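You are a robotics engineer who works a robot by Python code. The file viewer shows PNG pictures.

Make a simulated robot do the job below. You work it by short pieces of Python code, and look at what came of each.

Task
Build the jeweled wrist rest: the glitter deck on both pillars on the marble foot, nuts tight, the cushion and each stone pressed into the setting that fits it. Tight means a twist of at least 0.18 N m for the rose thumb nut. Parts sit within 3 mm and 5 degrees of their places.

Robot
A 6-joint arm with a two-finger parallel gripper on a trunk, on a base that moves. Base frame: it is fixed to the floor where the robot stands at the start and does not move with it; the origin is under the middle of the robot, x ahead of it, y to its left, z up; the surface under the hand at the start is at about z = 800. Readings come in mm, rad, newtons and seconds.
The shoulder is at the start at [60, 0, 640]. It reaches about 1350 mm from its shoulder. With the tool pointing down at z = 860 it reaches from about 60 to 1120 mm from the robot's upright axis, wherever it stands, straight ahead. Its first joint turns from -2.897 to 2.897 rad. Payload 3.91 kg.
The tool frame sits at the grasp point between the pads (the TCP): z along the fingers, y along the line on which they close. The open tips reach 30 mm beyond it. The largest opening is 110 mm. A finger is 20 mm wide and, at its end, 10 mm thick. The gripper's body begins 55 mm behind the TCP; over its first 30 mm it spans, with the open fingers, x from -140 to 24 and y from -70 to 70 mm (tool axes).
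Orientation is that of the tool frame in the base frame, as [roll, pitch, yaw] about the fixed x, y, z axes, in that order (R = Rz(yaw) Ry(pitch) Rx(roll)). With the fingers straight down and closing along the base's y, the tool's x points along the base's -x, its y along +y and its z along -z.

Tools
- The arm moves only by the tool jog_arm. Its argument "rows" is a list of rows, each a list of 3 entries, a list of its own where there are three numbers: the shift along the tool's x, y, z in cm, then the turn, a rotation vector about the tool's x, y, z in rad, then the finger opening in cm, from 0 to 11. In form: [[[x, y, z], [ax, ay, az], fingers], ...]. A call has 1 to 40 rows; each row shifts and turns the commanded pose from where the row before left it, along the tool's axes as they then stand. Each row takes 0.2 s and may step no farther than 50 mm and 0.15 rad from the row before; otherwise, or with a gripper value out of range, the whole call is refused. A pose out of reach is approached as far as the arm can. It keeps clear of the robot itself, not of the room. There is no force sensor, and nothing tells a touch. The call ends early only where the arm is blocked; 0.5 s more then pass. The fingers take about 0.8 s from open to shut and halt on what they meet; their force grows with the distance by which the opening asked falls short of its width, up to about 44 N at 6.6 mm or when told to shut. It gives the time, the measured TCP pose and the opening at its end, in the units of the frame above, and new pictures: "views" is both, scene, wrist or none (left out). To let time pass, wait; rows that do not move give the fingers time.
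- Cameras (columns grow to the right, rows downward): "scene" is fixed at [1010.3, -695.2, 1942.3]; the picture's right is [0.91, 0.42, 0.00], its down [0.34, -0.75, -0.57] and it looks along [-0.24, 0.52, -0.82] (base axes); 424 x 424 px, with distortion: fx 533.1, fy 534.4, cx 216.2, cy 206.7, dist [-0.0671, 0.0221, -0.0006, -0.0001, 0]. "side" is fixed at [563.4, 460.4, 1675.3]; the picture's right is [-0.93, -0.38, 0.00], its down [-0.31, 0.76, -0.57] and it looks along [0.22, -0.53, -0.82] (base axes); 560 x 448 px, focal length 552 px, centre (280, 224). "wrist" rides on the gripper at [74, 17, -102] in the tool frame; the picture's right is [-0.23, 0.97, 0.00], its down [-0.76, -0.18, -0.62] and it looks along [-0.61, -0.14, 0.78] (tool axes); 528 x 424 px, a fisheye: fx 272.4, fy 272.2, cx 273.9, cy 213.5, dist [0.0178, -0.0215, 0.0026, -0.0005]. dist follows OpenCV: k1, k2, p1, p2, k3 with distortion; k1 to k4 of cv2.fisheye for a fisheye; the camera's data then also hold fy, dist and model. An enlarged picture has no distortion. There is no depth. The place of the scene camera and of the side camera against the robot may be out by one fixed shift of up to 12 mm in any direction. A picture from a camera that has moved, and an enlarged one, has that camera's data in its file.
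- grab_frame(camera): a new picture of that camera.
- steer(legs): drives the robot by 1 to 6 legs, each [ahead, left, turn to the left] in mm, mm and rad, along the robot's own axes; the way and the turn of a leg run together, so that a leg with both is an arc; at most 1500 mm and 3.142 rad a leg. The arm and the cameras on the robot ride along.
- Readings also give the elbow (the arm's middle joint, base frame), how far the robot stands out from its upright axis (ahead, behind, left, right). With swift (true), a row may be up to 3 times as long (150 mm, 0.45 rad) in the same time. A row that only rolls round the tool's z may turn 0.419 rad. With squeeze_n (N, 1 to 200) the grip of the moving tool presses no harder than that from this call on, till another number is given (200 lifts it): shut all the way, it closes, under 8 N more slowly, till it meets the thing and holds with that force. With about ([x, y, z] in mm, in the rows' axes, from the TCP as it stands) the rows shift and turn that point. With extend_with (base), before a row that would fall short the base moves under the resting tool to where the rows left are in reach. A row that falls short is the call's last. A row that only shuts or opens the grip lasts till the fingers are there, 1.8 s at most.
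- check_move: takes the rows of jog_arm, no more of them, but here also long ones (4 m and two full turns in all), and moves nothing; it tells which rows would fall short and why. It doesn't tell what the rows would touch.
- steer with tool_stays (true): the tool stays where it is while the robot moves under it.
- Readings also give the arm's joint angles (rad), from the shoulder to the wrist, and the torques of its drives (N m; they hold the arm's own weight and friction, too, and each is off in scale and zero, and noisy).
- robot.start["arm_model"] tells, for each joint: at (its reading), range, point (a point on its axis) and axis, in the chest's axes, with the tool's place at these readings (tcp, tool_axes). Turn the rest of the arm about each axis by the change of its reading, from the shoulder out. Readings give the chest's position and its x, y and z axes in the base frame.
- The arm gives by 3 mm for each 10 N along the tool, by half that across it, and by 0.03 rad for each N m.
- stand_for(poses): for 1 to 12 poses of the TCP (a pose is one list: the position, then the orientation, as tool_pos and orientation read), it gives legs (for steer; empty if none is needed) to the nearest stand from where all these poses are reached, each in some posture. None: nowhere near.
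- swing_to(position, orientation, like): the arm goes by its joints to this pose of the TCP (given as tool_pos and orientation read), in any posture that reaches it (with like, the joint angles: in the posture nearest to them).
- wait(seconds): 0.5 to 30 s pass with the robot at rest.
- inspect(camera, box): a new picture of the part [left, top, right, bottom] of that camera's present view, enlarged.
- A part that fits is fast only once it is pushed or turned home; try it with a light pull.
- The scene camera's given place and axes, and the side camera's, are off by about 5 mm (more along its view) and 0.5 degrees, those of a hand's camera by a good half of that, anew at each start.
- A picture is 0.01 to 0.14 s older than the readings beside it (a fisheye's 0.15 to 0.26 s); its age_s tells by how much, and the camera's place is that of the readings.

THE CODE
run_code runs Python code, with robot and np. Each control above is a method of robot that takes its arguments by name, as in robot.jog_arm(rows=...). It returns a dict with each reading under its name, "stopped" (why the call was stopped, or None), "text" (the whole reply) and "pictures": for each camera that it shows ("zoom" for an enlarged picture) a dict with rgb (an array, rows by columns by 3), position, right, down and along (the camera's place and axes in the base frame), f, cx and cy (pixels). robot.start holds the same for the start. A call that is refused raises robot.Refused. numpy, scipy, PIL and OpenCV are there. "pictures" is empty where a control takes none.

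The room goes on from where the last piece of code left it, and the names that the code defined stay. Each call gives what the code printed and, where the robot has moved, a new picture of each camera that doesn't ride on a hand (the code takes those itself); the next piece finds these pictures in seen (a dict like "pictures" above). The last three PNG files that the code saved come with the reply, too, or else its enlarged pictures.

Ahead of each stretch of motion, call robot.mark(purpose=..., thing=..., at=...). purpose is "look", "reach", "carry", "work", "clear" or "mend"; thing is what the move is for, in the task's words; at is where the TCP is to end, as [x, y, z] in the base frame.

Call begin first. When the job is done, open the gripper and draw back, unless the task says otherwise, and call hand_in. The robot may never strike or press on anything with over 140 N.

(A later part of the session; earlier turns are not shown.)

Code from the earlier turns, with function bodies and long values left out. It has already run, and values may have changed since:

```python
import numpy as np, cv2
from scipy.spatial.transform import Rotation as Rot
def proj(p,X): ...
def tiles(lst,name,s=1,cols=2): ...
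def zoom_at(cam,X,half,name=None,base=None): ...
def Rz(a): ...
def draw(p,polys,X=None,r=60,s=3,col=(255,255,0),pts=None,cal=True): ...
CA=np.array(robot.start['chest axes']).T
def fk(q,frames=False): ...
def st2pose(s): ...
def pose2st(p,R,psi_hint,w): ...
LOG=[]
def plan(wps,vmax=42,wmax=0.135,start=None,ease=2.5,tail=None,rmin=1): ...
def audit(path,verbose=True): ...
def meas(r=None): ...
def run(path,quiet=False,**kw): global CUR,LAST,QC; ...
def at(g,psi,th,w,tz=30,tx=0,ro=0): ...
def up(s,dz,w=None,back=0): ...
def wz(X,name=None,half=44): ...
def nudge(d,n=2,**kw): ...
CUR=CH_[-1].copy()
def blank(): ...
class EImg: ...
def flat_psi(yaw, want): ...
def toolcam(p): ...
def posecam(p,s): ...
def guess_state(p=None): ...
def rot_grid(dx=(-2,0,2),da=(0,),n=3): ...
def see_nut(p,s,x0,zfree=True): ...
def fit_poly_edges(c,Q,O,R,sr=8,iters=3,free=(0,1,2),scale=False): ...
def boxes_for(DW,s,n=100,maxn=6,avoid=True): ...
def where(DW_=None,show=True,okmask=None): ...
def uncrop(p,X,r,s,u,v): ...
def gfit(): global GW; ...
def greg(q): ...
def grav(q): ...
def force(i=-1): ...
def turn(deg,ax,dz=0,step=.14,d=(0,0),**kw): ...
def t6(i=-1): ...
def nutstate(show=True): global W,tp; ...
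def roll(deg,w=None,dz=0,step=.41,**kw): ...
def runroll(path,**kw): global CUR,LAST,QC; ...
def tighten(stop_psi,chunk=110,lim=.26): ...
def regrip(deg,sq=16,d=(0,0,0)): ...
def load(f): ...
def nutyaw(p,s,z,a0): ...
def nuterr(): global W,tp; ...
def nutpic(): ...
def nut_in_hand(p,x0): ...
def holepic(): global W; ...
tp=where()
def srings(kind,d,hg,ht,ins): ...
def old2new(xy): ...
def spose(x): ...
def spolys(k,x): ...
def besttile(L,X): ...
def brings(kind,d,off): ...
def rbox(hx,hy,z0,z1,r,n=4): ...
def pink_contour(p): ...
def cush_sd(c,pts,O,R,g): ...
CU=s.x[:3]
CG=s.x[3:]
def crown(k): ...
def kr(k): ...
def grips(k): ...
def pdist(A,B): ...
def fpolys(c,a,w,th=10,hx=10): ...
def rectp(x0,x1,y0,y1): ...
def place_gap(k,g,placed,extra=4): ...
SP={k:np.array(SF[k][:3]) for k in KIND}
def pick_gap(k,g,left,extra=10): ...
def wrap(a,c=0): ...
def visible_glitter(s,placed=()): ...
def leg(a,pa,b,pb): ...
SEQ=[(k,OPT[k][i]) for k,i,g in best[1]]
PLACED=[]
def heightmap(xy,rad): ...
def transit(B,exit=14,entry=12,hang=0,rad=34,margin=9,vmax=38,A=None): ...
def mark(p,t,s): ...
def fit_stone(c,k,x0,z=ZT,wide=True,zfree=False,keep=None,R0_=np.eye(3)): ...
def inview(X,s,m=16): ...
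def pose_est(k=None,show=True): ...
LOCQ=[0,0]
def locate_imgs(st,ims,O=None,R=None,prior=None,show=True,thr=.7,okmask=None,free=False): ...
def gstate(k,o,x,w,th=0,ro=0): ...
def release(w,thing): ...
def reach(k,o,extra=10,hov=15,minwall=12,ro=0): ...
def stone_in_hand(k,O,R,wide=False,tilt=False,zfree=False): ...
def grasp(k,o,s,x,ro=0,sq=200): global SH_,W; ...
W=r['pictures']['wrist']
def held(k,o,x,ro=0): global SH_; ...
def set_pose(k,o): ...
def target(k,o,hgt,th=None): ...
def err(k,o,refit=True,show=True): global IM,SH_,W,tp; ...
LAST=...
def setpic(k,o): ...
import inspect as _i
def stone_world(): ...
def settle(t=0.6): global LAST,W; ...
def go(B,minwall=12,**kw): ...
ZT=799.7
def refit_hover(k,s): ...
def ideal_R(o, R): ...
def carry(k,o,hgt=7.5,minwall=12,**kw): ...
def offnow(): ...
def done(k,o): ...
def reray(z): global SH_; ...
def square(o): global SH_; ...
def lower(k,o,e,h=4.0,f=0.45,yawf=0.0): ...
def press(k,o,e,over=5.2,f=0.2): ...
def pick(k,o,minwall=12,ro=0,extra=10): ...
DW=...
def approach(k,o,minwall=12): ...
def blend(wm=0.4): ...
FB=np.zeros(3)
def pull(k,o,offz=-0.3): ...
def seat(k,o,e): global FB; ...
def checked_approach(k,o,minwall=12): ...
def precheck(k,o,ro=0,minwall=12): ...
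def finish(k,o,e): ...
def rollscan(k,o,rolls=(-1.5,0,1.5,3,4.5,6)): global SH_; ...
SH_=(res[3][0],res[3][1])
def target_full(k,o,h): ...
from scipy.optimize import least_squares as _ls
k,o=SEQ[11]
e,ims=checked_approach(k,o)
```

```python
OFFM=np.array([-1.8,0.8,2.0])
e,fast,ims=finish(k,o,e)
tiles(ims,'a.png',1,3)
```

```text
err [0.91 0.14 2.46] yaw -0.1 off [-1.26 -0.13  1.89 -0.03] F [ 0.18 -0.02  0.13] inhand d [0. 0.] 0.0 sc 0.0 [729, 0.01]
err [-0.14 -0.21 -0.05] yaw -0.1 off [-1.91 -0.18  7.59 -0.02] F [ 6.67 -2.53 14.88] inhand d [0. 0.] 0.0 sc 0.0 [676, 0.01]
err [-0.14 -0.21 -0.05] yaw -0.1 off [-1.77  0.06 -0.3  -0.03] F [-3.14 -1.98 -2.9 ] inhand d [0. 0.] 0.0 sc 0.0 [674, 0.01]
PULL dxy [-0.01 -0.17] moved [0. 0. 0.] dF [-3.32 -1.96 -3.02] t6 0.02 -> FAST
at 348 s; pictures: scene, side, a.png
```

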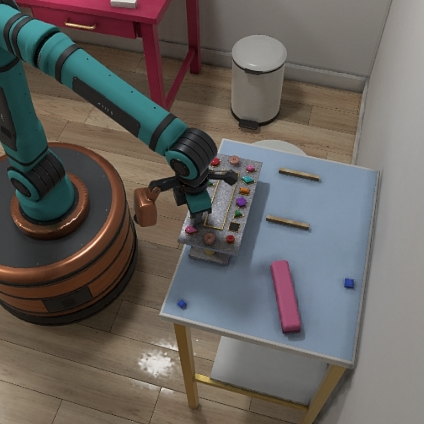

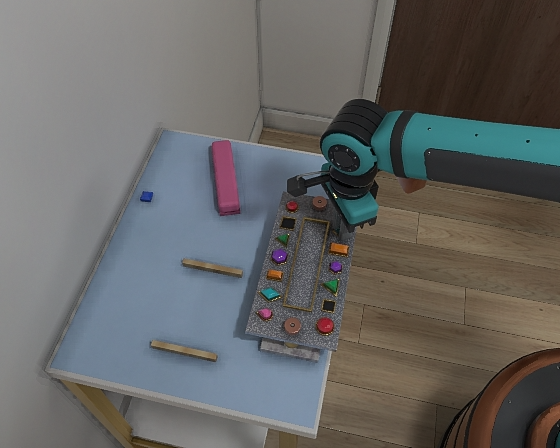

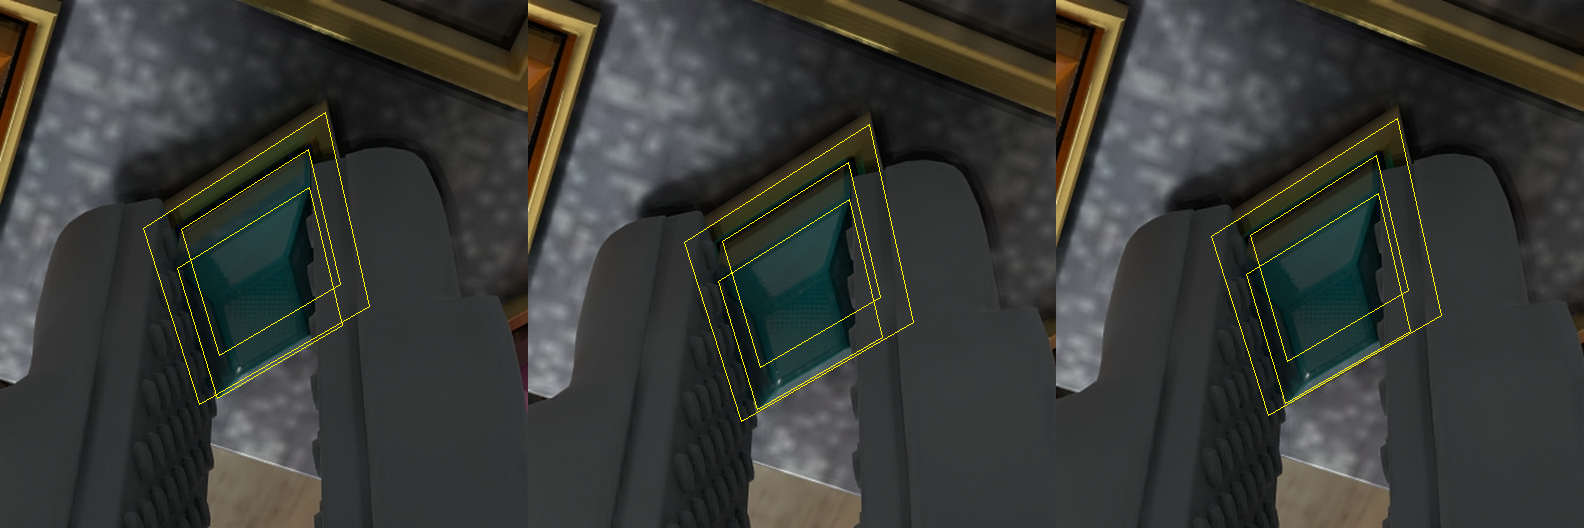

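```python
precheck(*SEQ[12])
done(k,o)
k,o=SEQ[12]
ok,ims,sx=pick(k,o)
tiles(ims+[W['rgb']],'a.png',1,3)
```

```text
rows 9 min wall 328 body-z 102 tip-z 17.5 joint margin 0.71 q end [0.39 0.24 1.69 0.   1.2  1.52]
rows 9 wall 328 body 102 jm 0.71
pose by stones [('sqS', np.float64(1.5))] [ 0.68  2.1   2.68  0.09  0.03 -0.1 ] dz -0.15 sdz 0.86 res 0.7
sqS seen-known [-0.01 -0.03] yaw 0.1 score 1.57 dz by size -0.03
pose by stones [] [-0.11  0.7   1.39  0.28  0.05 -0.06] dz 0.00 sdz 0.90 res 0.0
gripped w 14.3 tip height 3.8 F [-0.37  0.22 -0.28] in hand [-0.18 -1.13 33.84] yaw shift -3.1 score 1.00 dz by size -0.61 tilt -2.7
yaw vs pads -3.3 width 14.3 expected 14.4
at 354 s; pictures: scene, side, a.png
```

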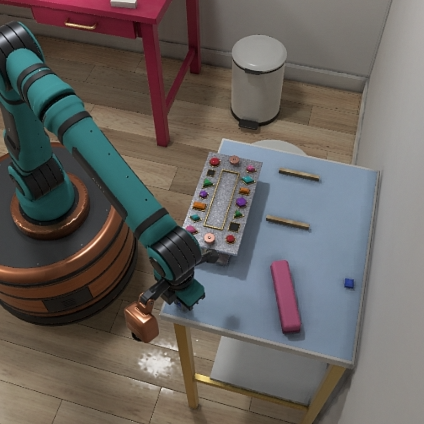

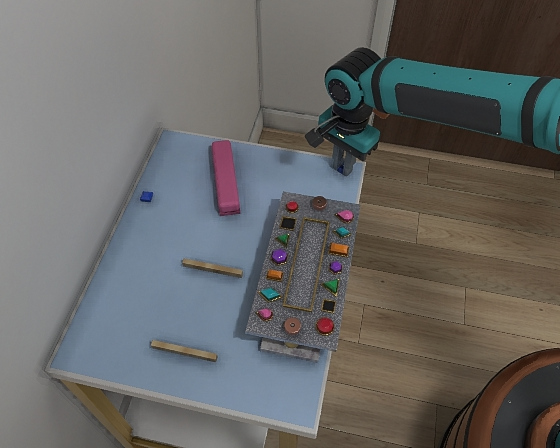

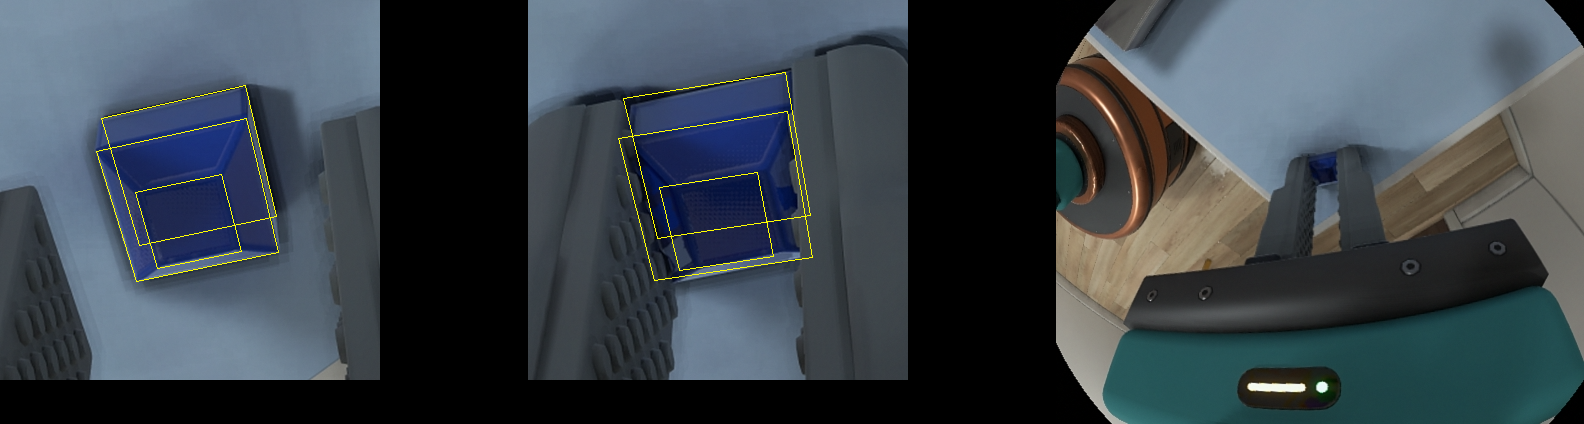

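```python
R2=ideal_R(o,SH_[1])[0]; res=[]
for x0 in (-1.2,-0.6,0):
    r=stone_in_hand(k,np.array([x0,-0.05,34.4]),R2); print(x0,r[0],'yaw %.1f sc %.2f'%(ideal_R(o,r[1])[1],r[3])); res.append(r)
best=max(res,key=lambda r:r[3]-0.1*abs(r[0][1]))
a=zoom_at('side',np.r_[SP[k][:2],ZT+8],35)
pl=[np.r_[SP[k][:2],ZT]+np.array(r)@Rz(SP[k][2]).T for r in kr(k)]
ia=draw(a,pl,X=np.r_[SP[k][:2],ZT+8],r=70,s=4)
print(LOG[-1][1][:3]-CUR[:3],LOG[-2][1][:3]-LOG[-2][0][:3],CUR)
tiles([best[4],ia],'a.png',1.3,2)
```

```text
-1.2 [-0.71 -0.28 34.4 ] yaw -0.3 sc 1.11
-0.6 [-0.61 -0.3  34.4 ] yaw 1.5 sc 0.96
0 [-0.57 -0.28 34.4 ] yaw 1.5 sc 1.02
[0.3  0.86 0.84] [0.74 0.69 3.2 ] [ 720.   -268.86  832.16 -109.16    0.     -0.05    0.  ]
at 354 s; pictures: a.png
```

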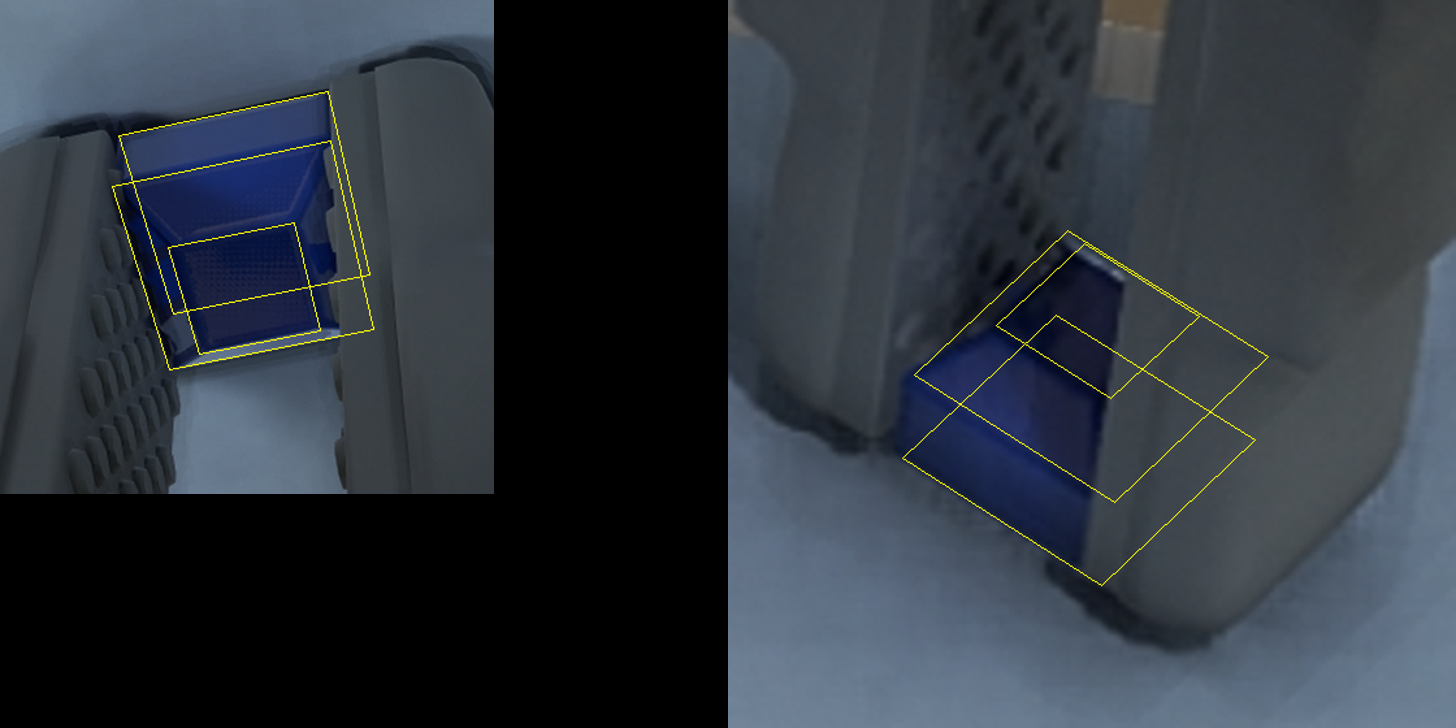

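```python
SH_=(res[0][0]+[0,0.15,0],res[0][1]); square(o); reray(34.25)
print('place gap',place_gap(k,o['g2'],PLACED))
e,ims=checked_approach(k,o)
tiles(ims,'a.png',1,2)
```

```text
in hand -> [-0.62 -0.11 34.25]
place gap 4.852089084974743
rows 13 min wall 331 body-z 96 tip-z 10.7 joint margin 0.69 q end [-0.11  0.01  1.88  0.    1.25  1.51]
rows 13 wall 331 body 96 jm 0.69
err [ 1.1  -0.19  5.48] yaw 0.3 off [-0.04  0.87  0.78  0.18] F [-1.08  0.28  0.17] inhand d [ 0.  -0.1] 0.3 sc 1.2 [545, 0.01]
err [0.84 0.19 4.69] yaw 0.4 off [0.28 1.04 2.43 0.35] F [-0.36  1.04 -0.11] inhand d [0.01 0.  ] 0.1 sc 1.1 [634, 0.01]
yaw vs pads 0.4 [-0.61 -0.01 34.25]
at 359 s; pictures: scene, side, a.png
```

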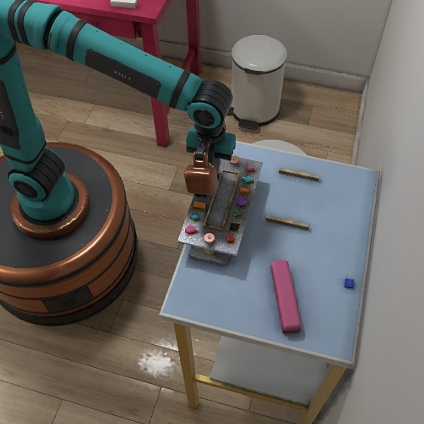

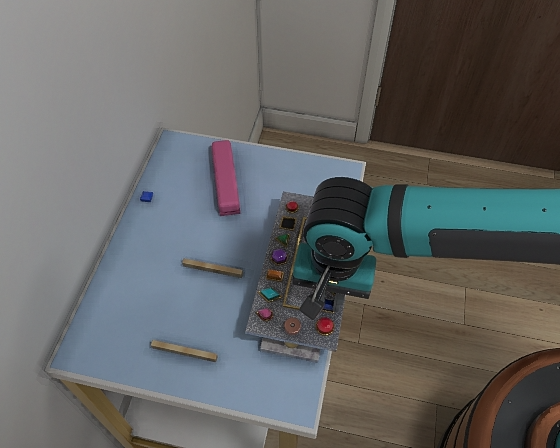

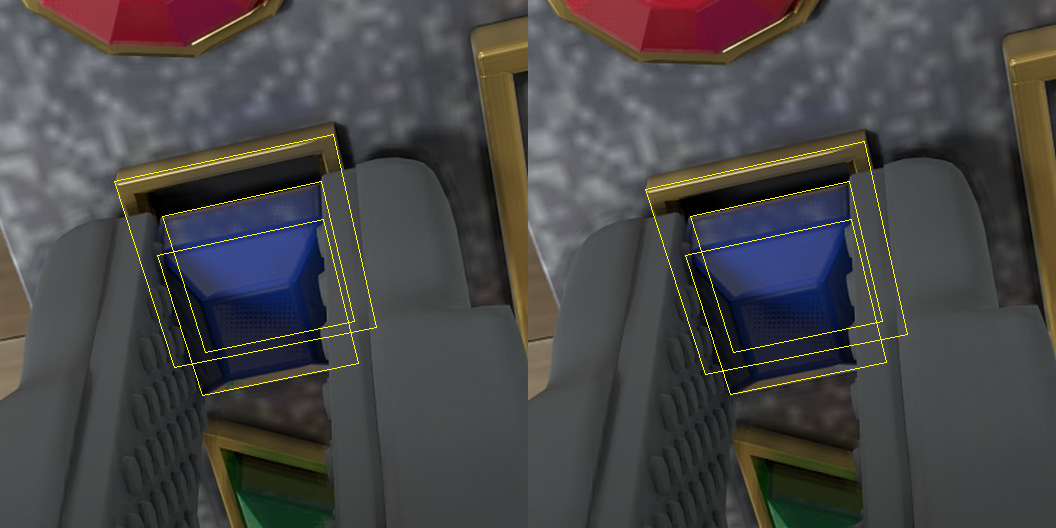

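```python
e,fast,ims=finish(k,o,e)
tiles(ims,'a.png',1,3)
```

```text
err [-0.02 -0.51 -0.3 ] yaw 0.3 off [-0.66  0.44  7.62  0.29] F [12.91  0.56 17.5 ] inhand d [0. 0.] 0.0 sc 0.0 [549, 0.01]
err [ 0.01 -0.52 -0.43] yaw 0.4 off [-1.08  0.54 -0.44  0.32] F [ 1.35 -2.18 -0.49] inhand d [0. 0.] 0.0 sc 0.0 [537, 0.01]
PULL dxy [ 0.54 -0.13] moved [ 0.03 -0.01 -0.14] dF [ 1.71 -3.22 -0.38] t6 0.01 -> CHECK
at 361 s; pictures: scene, side, a.png
```

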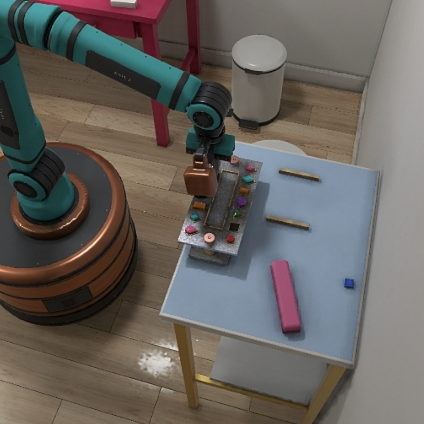

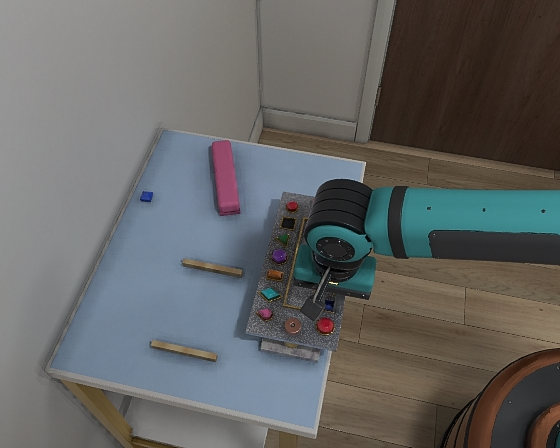

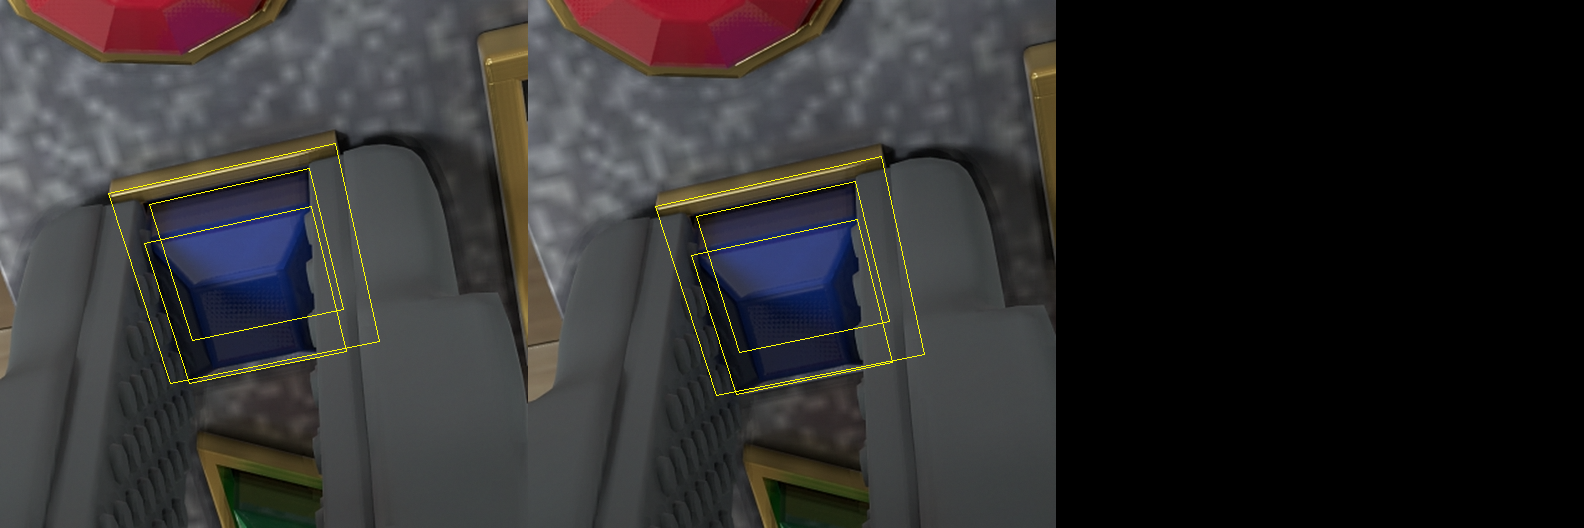

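```python
e0=err(k,o,refit=False)
nudge([0.1,-0.2,1.0],2,quiet=True)
e=err(k,o,refit=False); print('moved',e-e0,'dF',force()-FB)
tiles([setpic(k,o)],'a.png',1,1)
```

```text
err [ 0.01 -0.52 -0.43] yaw 0.4 off [-1.08  0.54 -0.44  0.32] F [ 1.35 -2.18 -0.49] inhand d [0. 0.] 0.0 sc 0.0 [536, 0.01]
err [ 0.01 -0.52 -0.43] yaw 0.3 off [-1.19  0.78 -1.44  0.3 ] F [ 1.12 -3.05 -3.93] inhand d [0. 0.] 0.0 sc 0.0 [534, 0.01]
moved [-0.   -0.    0.   -0.02] dF [ 1.48 -4.09 -3.83]
at 361 s; pictures: scene, side, a.png
```

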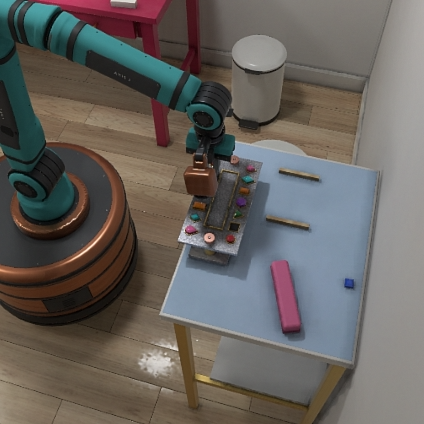

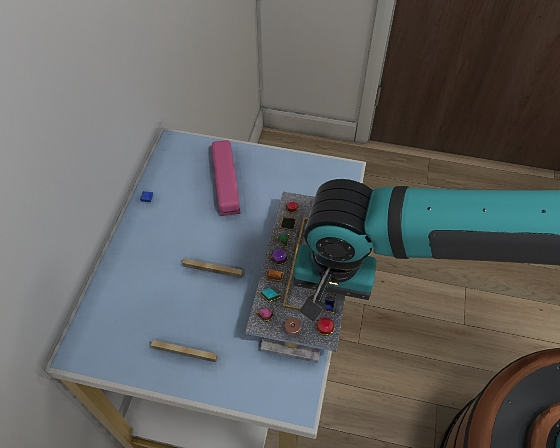

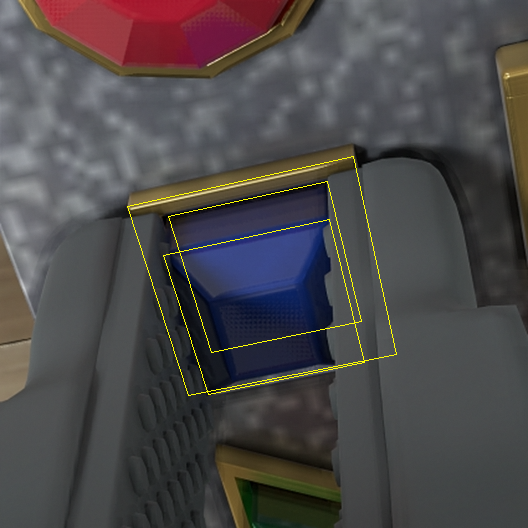

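```python
print(CU,CG)
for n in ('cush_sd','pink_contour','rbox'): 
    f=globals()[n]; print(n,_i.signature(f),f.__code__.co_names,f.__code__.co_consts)
a=zoom_at('side',np.r_[CU[:2],ZT+15],48); b=zoom_at('scene',np.r_[CU[:2],ZT+15],44)
tiles([a,b],'a.png',1.6,2)
```

```text
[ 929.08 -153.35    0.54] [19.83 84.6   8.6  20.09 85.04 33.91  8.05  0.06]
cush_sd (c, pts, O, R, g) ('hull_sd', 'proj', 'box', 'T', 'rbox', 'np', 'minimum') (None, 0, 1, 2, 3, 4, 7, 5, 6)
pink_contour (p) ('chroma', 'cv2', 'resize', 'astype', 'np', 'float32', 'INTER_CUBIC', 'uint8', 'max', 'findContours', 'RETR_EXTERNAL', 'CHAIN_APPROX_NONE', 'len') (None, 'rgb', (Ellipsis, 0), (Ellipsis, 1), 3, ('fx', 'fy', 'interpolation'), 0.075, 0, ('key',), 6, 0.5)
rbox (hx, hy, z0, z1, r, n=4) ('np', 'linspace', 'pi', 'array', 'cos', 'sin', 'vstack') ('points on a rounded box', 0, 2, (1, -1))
at 361 s; pictures: a.png
```

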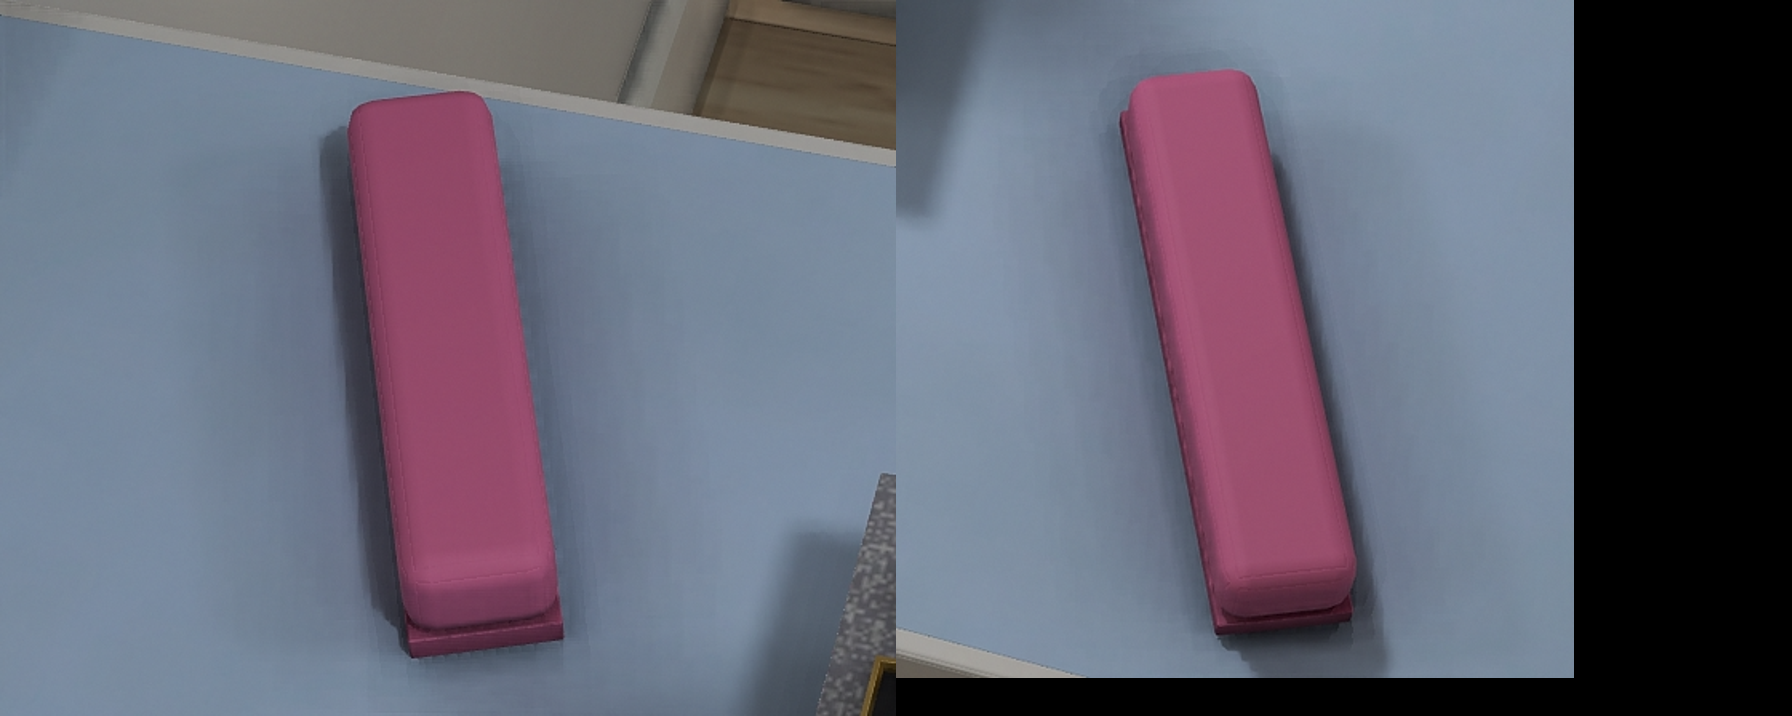

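```python
CG=np.array(CG,float); CG0=CG.copy(); CG[2]-=0.7; CG[5]-=0.7
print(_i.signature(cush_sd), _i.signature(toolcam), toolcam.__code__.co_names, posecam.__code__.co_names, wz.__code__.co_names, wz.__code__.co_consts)
yawc=np.degrees(CU[2]); psi=yawc-90
hd=np.array([np.cos(np.radians(psi)),np.sin(np.radians(psi))])
g=np.r_[CU[:2]-7*hd,ZT+15]
GC=at(g,psi,0,54); print(GC)
A0=CUR.copy(); A0[6]=20
B=GC.copy(); B[:3]-=np.array([-1.2,1.2,2.2]); B[3]-=0.2
pth,sw=transit(B,exit=16,entry=30,A=A0); A_=audit(pth); print(sw)
for p in pth:
    d=p[:2]-B[:2]; print(np.round(p,1),'tip above table %.0f'%(p[2]+2-30-ZT),'lateral %.1f along %.1f'%(d@np.array([-hd[1],hd[0]]),d@hd))
blank()
```

```text
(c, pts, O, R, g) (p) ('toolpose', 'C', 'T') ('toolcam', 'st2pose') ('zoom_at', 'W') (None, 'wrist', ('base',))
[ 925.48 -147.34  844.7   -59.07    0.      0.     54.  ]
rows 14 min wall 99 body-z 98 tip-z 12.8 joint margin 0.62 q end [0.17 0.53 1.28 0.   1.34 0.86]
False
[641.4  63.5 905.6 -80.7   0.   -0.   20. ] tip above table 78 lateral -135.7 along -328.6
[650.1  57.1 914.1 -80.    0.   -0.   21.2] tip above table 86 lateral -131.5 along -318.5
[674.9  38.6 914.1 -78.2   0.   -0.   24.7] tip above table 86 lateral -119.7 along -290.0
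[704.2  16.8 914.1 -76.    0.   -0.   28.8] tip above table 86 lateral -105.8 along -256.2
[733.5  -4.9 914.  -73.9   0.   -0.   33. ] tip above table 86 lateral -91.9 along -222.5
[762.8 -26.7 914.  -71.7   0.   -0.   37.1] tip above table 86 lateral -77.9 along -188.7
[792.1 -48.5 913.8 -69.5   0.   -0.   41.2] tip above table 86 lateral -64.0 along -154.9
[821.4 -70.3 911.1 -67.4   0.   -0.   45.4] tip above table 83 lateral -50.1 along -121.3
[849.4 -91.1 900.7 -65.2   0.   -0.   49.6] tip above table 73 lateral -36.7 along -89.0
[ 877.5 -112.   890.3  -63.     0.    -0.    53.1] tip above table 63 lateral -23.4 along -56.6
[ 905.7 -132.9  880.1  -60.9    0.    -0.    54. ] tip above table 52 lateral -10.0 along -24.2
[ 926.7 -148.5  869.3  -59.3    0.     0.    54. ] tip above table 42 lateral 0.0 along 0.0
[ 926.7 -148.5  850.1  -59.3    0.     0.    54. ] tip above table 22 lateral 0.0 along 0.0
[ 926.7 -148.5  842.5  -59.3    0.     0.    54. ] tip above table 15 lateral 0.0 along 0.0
at 361 s; pictures: a.png
```

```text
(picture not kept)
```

```python
done(k,o)
mark('reach','cushion',GC)
pth,sw=transit(B,exit=16,entry=30)
pth=np.vstack([pth[:-1],[0.35*pth[-2]+0.65*pth[-1]],pth[-1:]])
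r=run(pth,quiet=True,views='wrist'); W=r['pictures']['wrist']; print(r['stopped'],force(),meas()[:3]-CUR[:3])
W0=W
r=run(np.array([up(CUR,0,w=0)]),quiet=True,views='wrist',squeeze_n=200); W=r['pictures']['wrist']
print(r['grip_width'],force(),meas()[:3]-CUR[:3])
tiles([W0['rgb'],W['rgb']],'a.png',1.5,2)
```

```text
None [-1.36  0.36 -0.6 ] [-0.38  1.64  3.3 ]
38.9 [-1.71 -0.3   1.33] [-0.28  1.84  3.1 ]
at 367 s; pictures: scene, side, a.png
```

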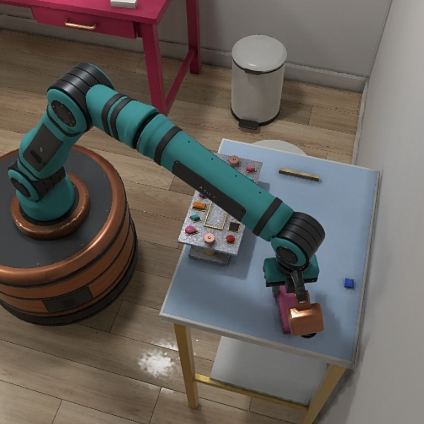

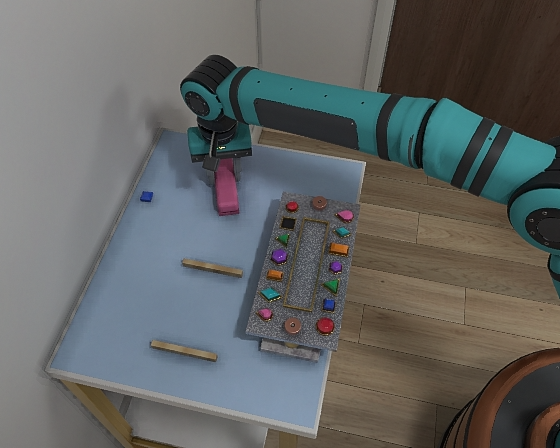

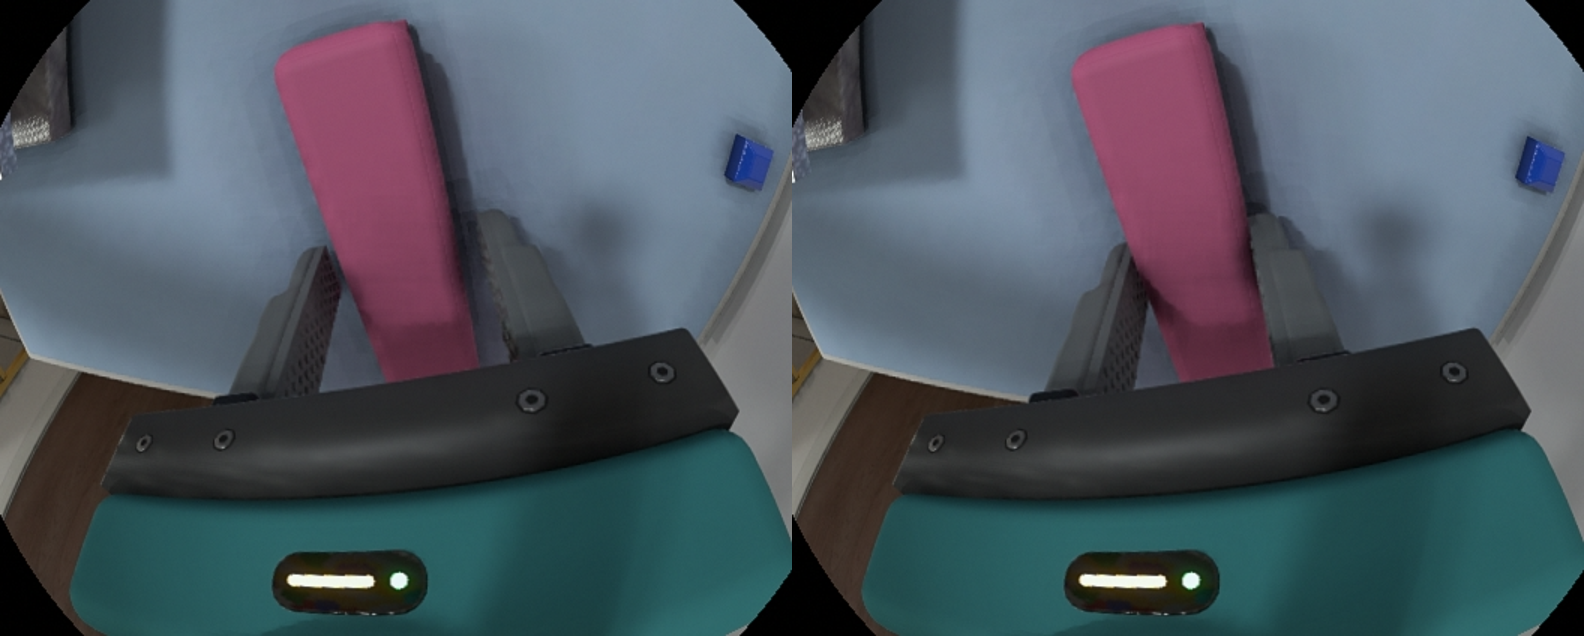

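```python
def cush_views():
    out=[]
    for box in ([175,0,295,96],[190,70,330,182],[215,160,340,260]):
        p=robot.inspect(camera='wrist',box=box)['pictures']['zoom']; out.append(p)
    return out
def cush_fit(views,x0,zfix=True,sz=0.6):
    data=[]
    for p in views:
        c=toolcam(p); pts=pink_contour(p); H,Wd=p['rgb'].shape[:2]
        pts=pts[(pts[:,0]>4)&(pts[:,0]<Wd-5)&(pts[:,1]>4)&(pts[:,1]<H-5)]
        data.append((c,pts))
    def pose(x): return np.array(x[:3]), Rz(x[3])@np.array([[0,1,0],[1,0,0],[0,0,-1.]])
    def res(x):
        O,R=pose(x); r=[cush_sd(c,pts,O,R,CG)*130/c['f'] for c,pts in data]
        return np.r_[np.concatenate(r)/0.1,(x[2]-x0[2])/sz*6]
    x=np.array(x0,float)
    for fs in (10,3,1.2): x=_ls(res,x,loss='cauchy',f_scale=fs,x_scale=[1,1,1,0.01]).x
    r=res(x)[:-1]*0.1; inl=np.abs(r)<0.3
    print('cushion in hand',x[:3],'yaw %.2f'%np.degrees(x[3]),'inliers %d/%d rms %.3f'%(inl.sum(),len(r),r[inl].std()))
    return x,pose(x),data
V=cush_views()
x,(Oc,Rc),data=cush_fit(V,[-7,0,45.6,0],sz=5)
x,(Oc,Rc),data=cush_fit(V,[-7,0,45.6,0],sz=0.5)
ims=[]
for p,(c,pts) in zip(V,data):
    sd=cush_sd(c,pts,Oc,Rc,CG)*130/c['f']; im=p['rgb'].copy()
    for (u,v),d in zip(pts,sd): cv2.circle(im,(int(round(u)),int(round(v))),1,(0,255,0) if abs(d)<0.15 else ((255,255,0) if d>0 else (0,128,255)),-1)
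    ims.append(im)
tiles(ims,'a.png',1,3)
```

```text
cushion in hand [-7.39  0.02 45.01] yaw 0.19 inliers 1126/1631 rms 0.062
cushion in hand [-7.39  0.02 45.01] yaw 0.19 inliers 1126/1631 rms 0.062
at 367 s; pictures: a.png
```

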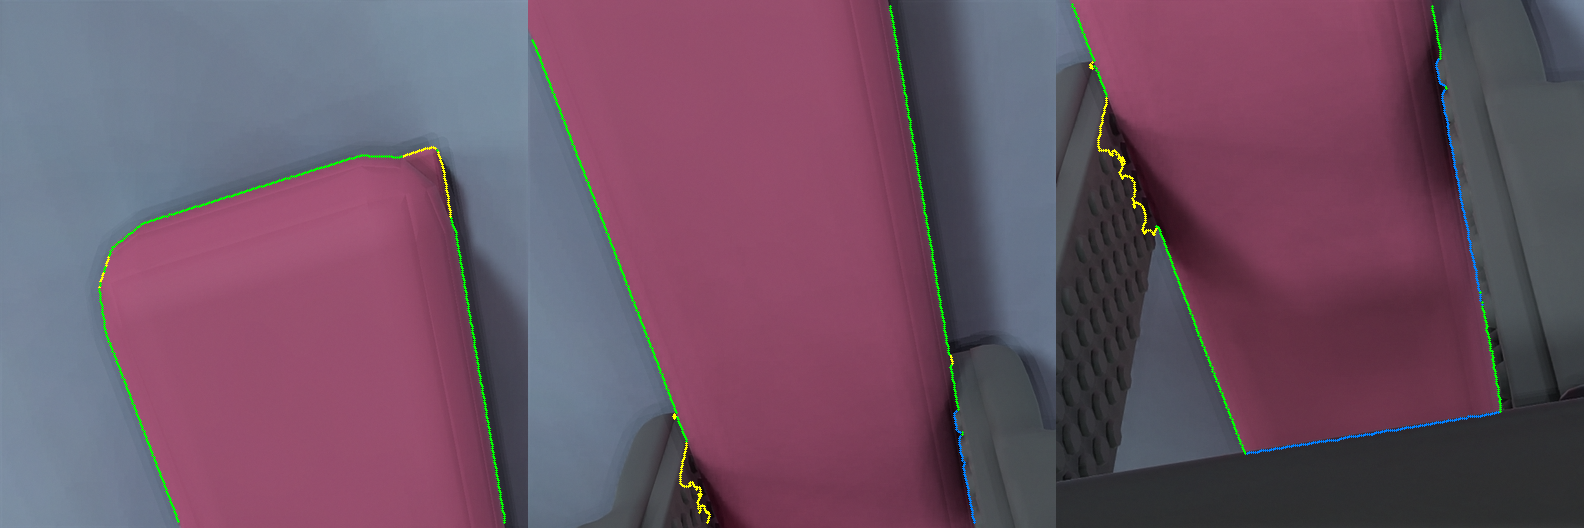

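```python
XC=x.copy(); CH=(Oc,Rc)
def cush_seat(): return DW[0]+DW[1]@np.array([0.2,0.07,0]), DW[1]
def cush_target(h):
    Os,Rs=cush_seat(); Rt=Rs@CH[1].T; p=Os+[0,0,h]-Rt@CH[0]
    s=np.array(pose2st(p,Rt,-80,0)); return s
OF6=np.array([-1.4,0.9,1.7,0.2,0,0.05,0])
T=cush_target(10.5)-OF6; T[4]=0; T[5]=-0.05; print(T)
A=CUR.copy()
def mid(f,z): 
    m=A+(T-A)*f; m[2]=z; return m
zt=T[2]+17
wps=[mid(0.0,A[2]+18),mid(0.1,A[2]+58),mid(0.33,zt),mid(0.65,zt+2),mid(0.95,zt-1),mid(1,T[2]+8),T]
pth=plan(wps,vmax=34); A_=audit(pth)
out=np.array([[sx_*20,yy,0] for sx_ in (-1,0,1) for yy in np.linspace(-85,85,9)])
for p in pth:
    O_,R_=st2pose(p+OF6); P=(O_+R_@CH[0]+out@(R_@CH[1]).T-DW[0])@DW[1]
    over=(np.abs(P[:,0])<78)&(np.abs(P[:,1])<150)
    print(np.round(p[:4],1),'bottom above deck %.0f'%P[:,2].min(),'over deck' if over.any() else '', 'off centre',np.round(P.mean(0)[:2],1))
blank()
```

```text
[699.91   7.69 916.52 -80.36   0.    -0.05   0.  ]
Traceback (most recent call last):
  File "code24", line 33, in audit
    p,R=st2pose(s); q=ik(p,R,q); b,f=handpts(p,R,q,s[6]); T=tbs(b); F=tbs(f)
                      ~~^^^^^^^
  File "code23", line 17, in ik
    pc,Rc,J=jac(q); e=np.r_[p-pc,Rot.from_matrix(R@Rc.T).as_rotvec()]
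            ~~~^^^
  File "code23", line 13, in jac
    p,R,fr=fk(q,True); return p,R,np.array([np.r_[np.cross(a,p-c),a] for c,a in fr]).T
           ~~^^^^^^^^
  File "code23", line 8, in fk
    fr.append((CA@(R@c+t)+CH,CA@R@a))
               ~~~~~~~~~~^~~
ValueError: setting an array element with a sequence. The requested array has an inhomogeneous shape after 2 dimensions. The detected shape was (2, 3) + inhomogeneous part.
at 367 s; pictures: none, as the robot has not moved
```

```python
import dis,types
CUH=CH
def gl(code):
    s=set(i.argval for i in dis.get_instructions(code) if i.opname=='LOAD_GLOBAL')
    for c_ in code.co_consts:
        if isinstance(c_,types.CodeType): s|=gl(c_)
    return s
mine=set('A_ T A B V x res out P O_ R_ g a b p c d FB HS CC GC XC OF6 data mid blend square seat finish done pick carry lower press pull approach settle hd psi zt pl bz pg pb ang best tr sw rings Rt Rs Os R0 O0 R2 M Oc Rc W0 CH OFFM SEAT ims im r n f e e0 e2 s sx ok G A0 wps pth gc u v sd pts offp p1 p2 p3 Rr Oi ia ib ia0 ib0 Ow Rw kk oo ro idx DWn d_ yawc im1 dz fast over yaw rr x0 precheck reray rollscan offnow'.split())
for n_,f_ in list(globals().items()):
    if isinstance(f_,types.FunctionType) and f_.__code__.co_filename.startswith('code') and int(f_.__code__.co_filename[4:])<108:
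        h=gl(f_.__code__)&mine
        if h: print(n_,f_.__code__.co_filename,h)
print([k_ for k_ in LAST if 'chest' in k_.lower()]); print({k_:robot.start[k_] for k_ in robot.start if 'chest' in k_.lower()}, {k_:LAST[k_] for k_ in LAST if 'chest' in k_.lower()}, CA)
```

```text
handpolys code22 {'R0'}
BA2 code18 {'P'}
BA3 code19 {'P', 'R0'}
fk code23 {'CH'}
BA4 code27 {'P'}
settable code29 {'P'}
fkst code29 {'CH'}
deckframe0 code32 {'P'}
footframe0 code32 {'P'}
BA5 code33 {'P'}
BA6 code47 {'P'}
holes code61 {'HS'}
boxes_for code71 {'W0'}
visible_glitter code104 {'W0'}
inview code105 {'W0'}
['chest position', 'chest axes']
{'chest position': [60.8, 0.2, 639.2], 'chest axes': [[1.0, 0.0, -0.003], [0.0, 1.0, 0.0005], [0.003, -0.0005, 1.0]]} {'chest position': [64.3, 0.2, 638.2], 'chest axes': [[1.0, 0.0, -0.0052], [0.0, 1.0, 0.0007], [0.0052, -0.0007, 1.0]]} [[ 1.  0.  0.]
 [ 0.  1. -0.]
 [-0.  0.  1.]]
at 367 s; pictures: none, as the robot has not moved
```

```python
print(repr(np.round(CA*1000,2)))
CH=np.array(robot.start['chest position'],float)
dd=np.array([fk(l[2])[0]-l[1][:3] for l in LOG[-40:]]); print('fk-meas',dd.mean(0),dd.std(0)); print(force())
def cush_target(h):
    Os,Rs=cush_seat(); Rt=Rs@CUH[1].T; p=Os+[0,0,h]-Rt@CUH[0]
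    return np.array(pose2st(p,Rt,-80,0))
A_=audit(pth)
outl=np.array([[sx_*20,yy,0] for sx_ in (-1,0,1) for yy in np.linspace(-85,85,9)])
for p in pth:
    O_,R_=st2pose(p+OF6); P_=(O_+R_@CUH[0]+outl@(R_@CUH[1]).T-DW[0])@DW[1]
    over=(np.abs(P_[:,0])<78)&(np.abs(P_[:,1])<150)
    print(np.round(p[:4],1),'bottom above deck %.0f'%P_[:,2].min(),'over deck' if over.any() else '', 'off centre',np.round(P_.mean(0)[:2],1))
blank()
```

```text
array([[1000. ,    0. ,    3. ],
       [   0. , 1000. ,   -0.5],
       [  -3. ,    0.5, 1000. ]])
fk-meas [-4.39  0.6   3.54] [0.92 0.96 1.49]
[-1.71 -0.3   1.33]
rows 12 min wall 99 body-z 106 tip-z 21.5 joint margin 0.59 q end [-0.01  0.09  1.75  0.    1.29  1.41]
[ 926.7 -148.5  851.2  -59.3] bottom above deck -55  off centre [ 200.2 -191.5]
[ 923.2 -146.2  872.9  -59.6] bottom above deck -33  off centre [ 197.2 -188.6]
[ 905.7 -134.1  898.6  -61.2] bottom above deck -7  off centre [ 181.7 -173.8]
[ 883.3 -118.7  919.6  -63.3] bottom above deck 14  off centre [ 162.  -154.9]
[ 857.3 -100.8  932.7  -65.7] bottom above deck 27  off centre [ 139.1 -133. ]
[829.1 -81.3 934.6 -68.3] bottom above deck 29 over deck off centre [ 114.1 -109.1]
[800.8 -61.8 935.3 -71. ] bottom above deck 29 over deck off centre [ 89.2 -85.2]
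[772.4 -42.3 935.5 -73.6] bottom above deck 29 over deck off centre [ 64.2 -61.3]
[744.1 -22.8 934.8 -76.3] bottom above deck 29 over deck off centre [ 39.2 -37.3]
[716.6  -3.8 933.2 -78.8] bottom above deck 27 over deck off centre [ 14.9 -14. ]
[700.    7.6 925.2 -80.4] bottom above deck 19 over deck off centre [ 0.3 -0. ]
[699.9   7.7 916.5 -80.4] bottom above deck 10 over deck off centre [0.2 0.1]
at 367 s; pictures: a.png
```

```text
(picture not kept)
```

```python
mark('carry','cushion',cush_target(0))
r=run(pth,quiet=True); print(r['stopped']); settle()
def cush_err(refit=True):
    global W,tp,CUH,XC
    W=robot.grab_frame(camera='wrist')['pictures']['wrist']
    tp=where(show=False)
    if refit:
        XC,CUH,_=cush_fit(cush_views(),XC,sz=0.3)
    O_,R_=st2pose(tp); Os,Rs=cush_seat()
    e=(O_+R_@CUH[0]-Os); rv=np.degrees(Rot.from_matrix(Rs.T@R_@CUH[1]).as_rotvec())
    print('err',e,'deck frame',e@Rs,'tilt/yaw',rv,'off',tp[:4]-CUR[:4],'F',force(),LOCQ)
    return np.r_[e,rv[2]]
def cush_pic():
    Os,Rs=cush_seat(); ims=[]
    fr=[np.array([[a_,b_,z_],[-a_,b_,z_],[-a_,-b_,z_],[a_,-b_,z_]])@Rs.T+Os for a_,b_,z_ in ((23.4,88.5,6),)]
    O_,R_=st2pose(tp); pl=(np.array([[20,85,0],[-20,85,0],[-20,-85,0],[20,-85,0.]])@CUH[1].T+CUH[0])@R_.T+O_
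    for box in ([175,0,295,96],[215,130,340,230]):
        p=posecam(robot.inspect(camera='wrist',box=box)['pictures']['zoom'],tp); im=p['rgb'].copy()
        for Q,col in ((fr[0],(255,255,0)),(pl,(0,255,255))):
            D=np.vstack([np.linspace(Q[i],Q[(i+1)%4],60) for i in range(4)]); uv=proj(p,D)
            for u_,v_ in uv:
                if 0<=u_<im.shape[1] and 0<=v_<im.shape[0]: im[int(v_):int(v_)+2,int(u_):int(u_)+2]=col
        ims.append(im)
    return ims
e=cush_err()
tiles(cush_pic()+[W['rgb']],'a.png',1.2,3)
```

```text
None
cushion in hand [-7.81  2.14 37.99] yaw 0.24 inliers 907/2056 rms 0.104
err [ 1.91 -0.56 17.29] deck frame [ 1.79 -0.87 17.29] tilt/yaw [-0.17 -0.3   0.1 ] off [-1.89  0.47  1.43  0.35] F [-0.73  0.06 -0.46] [140, 0.02]
at 371 s; pictures: scene, side, a.png
```

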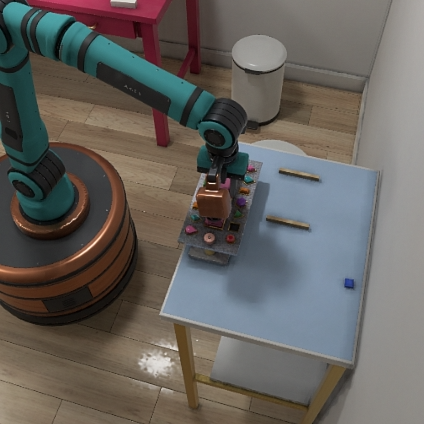

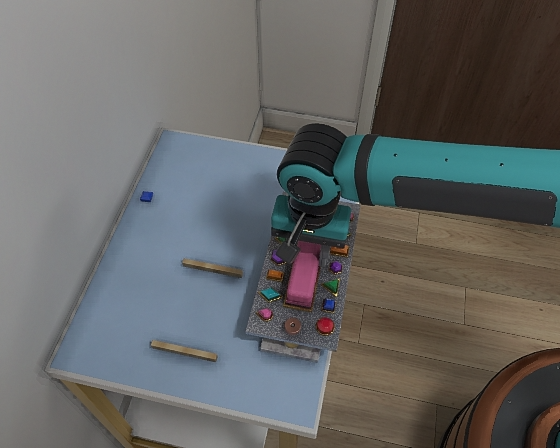

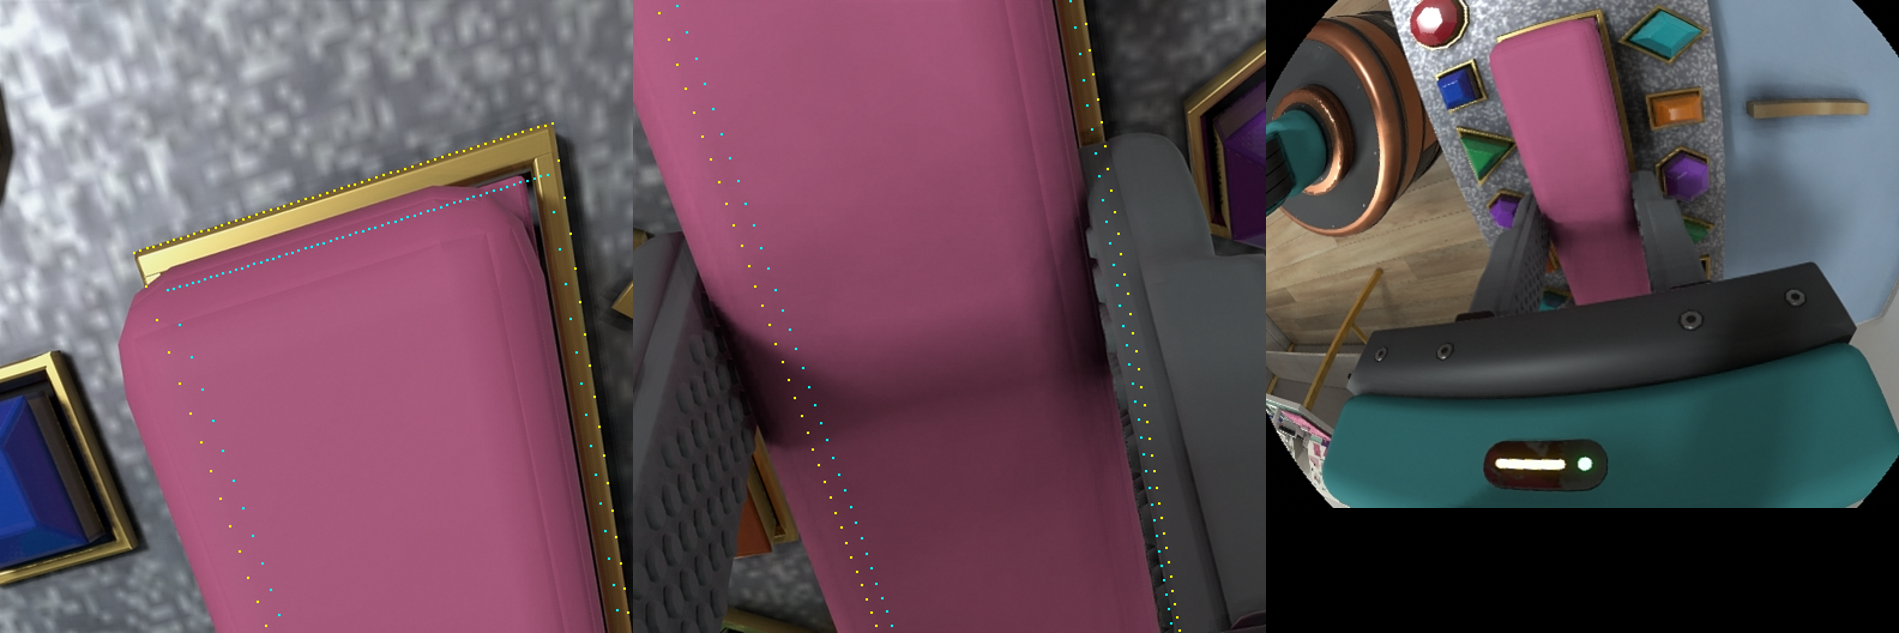

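```python
def pink_contour(p):
    im=cv2.GaussianBlur(p['rgb'].astype(np.float32),(0,0),0.7); S=im.sum(2)+20
    sc=np.minimum((im[...,0]-im[...,1])/S,(im[...,2]-im[...,1])/S*2.2+0.04)
    m=(cv2.resize(sc,None,fx=3,fy=3,interpolation=cv2.INTER_CUBIC)>0.11).astype(np.uint8)
    cs=max(cv2.findContours(m,cv2.RETR_EXTERNAL,cv2.CHAIN_APPROX_NONE)[0],key=len)[::6,0].astype(float)
    return (cs+0.5)/3-0.5
XC=np.array([-7.39,0.02,45.01,np.radians(0.19)])
V=cush_views(); XC2,CU2,data=cush_fit(V,XC,sz=0.1)
CUH=(XC[:3].copy(),Rz(XC[3])@np.array([[0,1,0],[1,0,0],[0,0,-1.]]))
ims=[]
for p,(c,pts) in zip(V,data):
    sd=cush_sd(c,pts,*CUH,CG)*130/c['f']; im=p['rgb'].copy()
    for (u,v),d in zip(pts,sd): cv2.circle(im,(int(round(u)),int(round(v))),1,(0,255,0) if abs(d)<0.15 else ((255,255,0) if d>0 else (0,128,255)),-1)
    ims.append(im)
e=cush_err(False)
tiles(ims+cush_pic(),'a.png',1,3)
```

```text
cushion in hand [-7.44 -0.04 45.02] yaw 0.23 inliers 1187/1634 rms 0.094
err [-0.22 -0.52 10.25] deck frame [-0.3  -0.48 10.25] tilt/yaw [-0.17 -0.3   0.15] off [-1.89  0.47  1.43  0.35] F [-0.73  0.06 -0.46] [139, 0.02]
at 371 s; pictures: a.png
```

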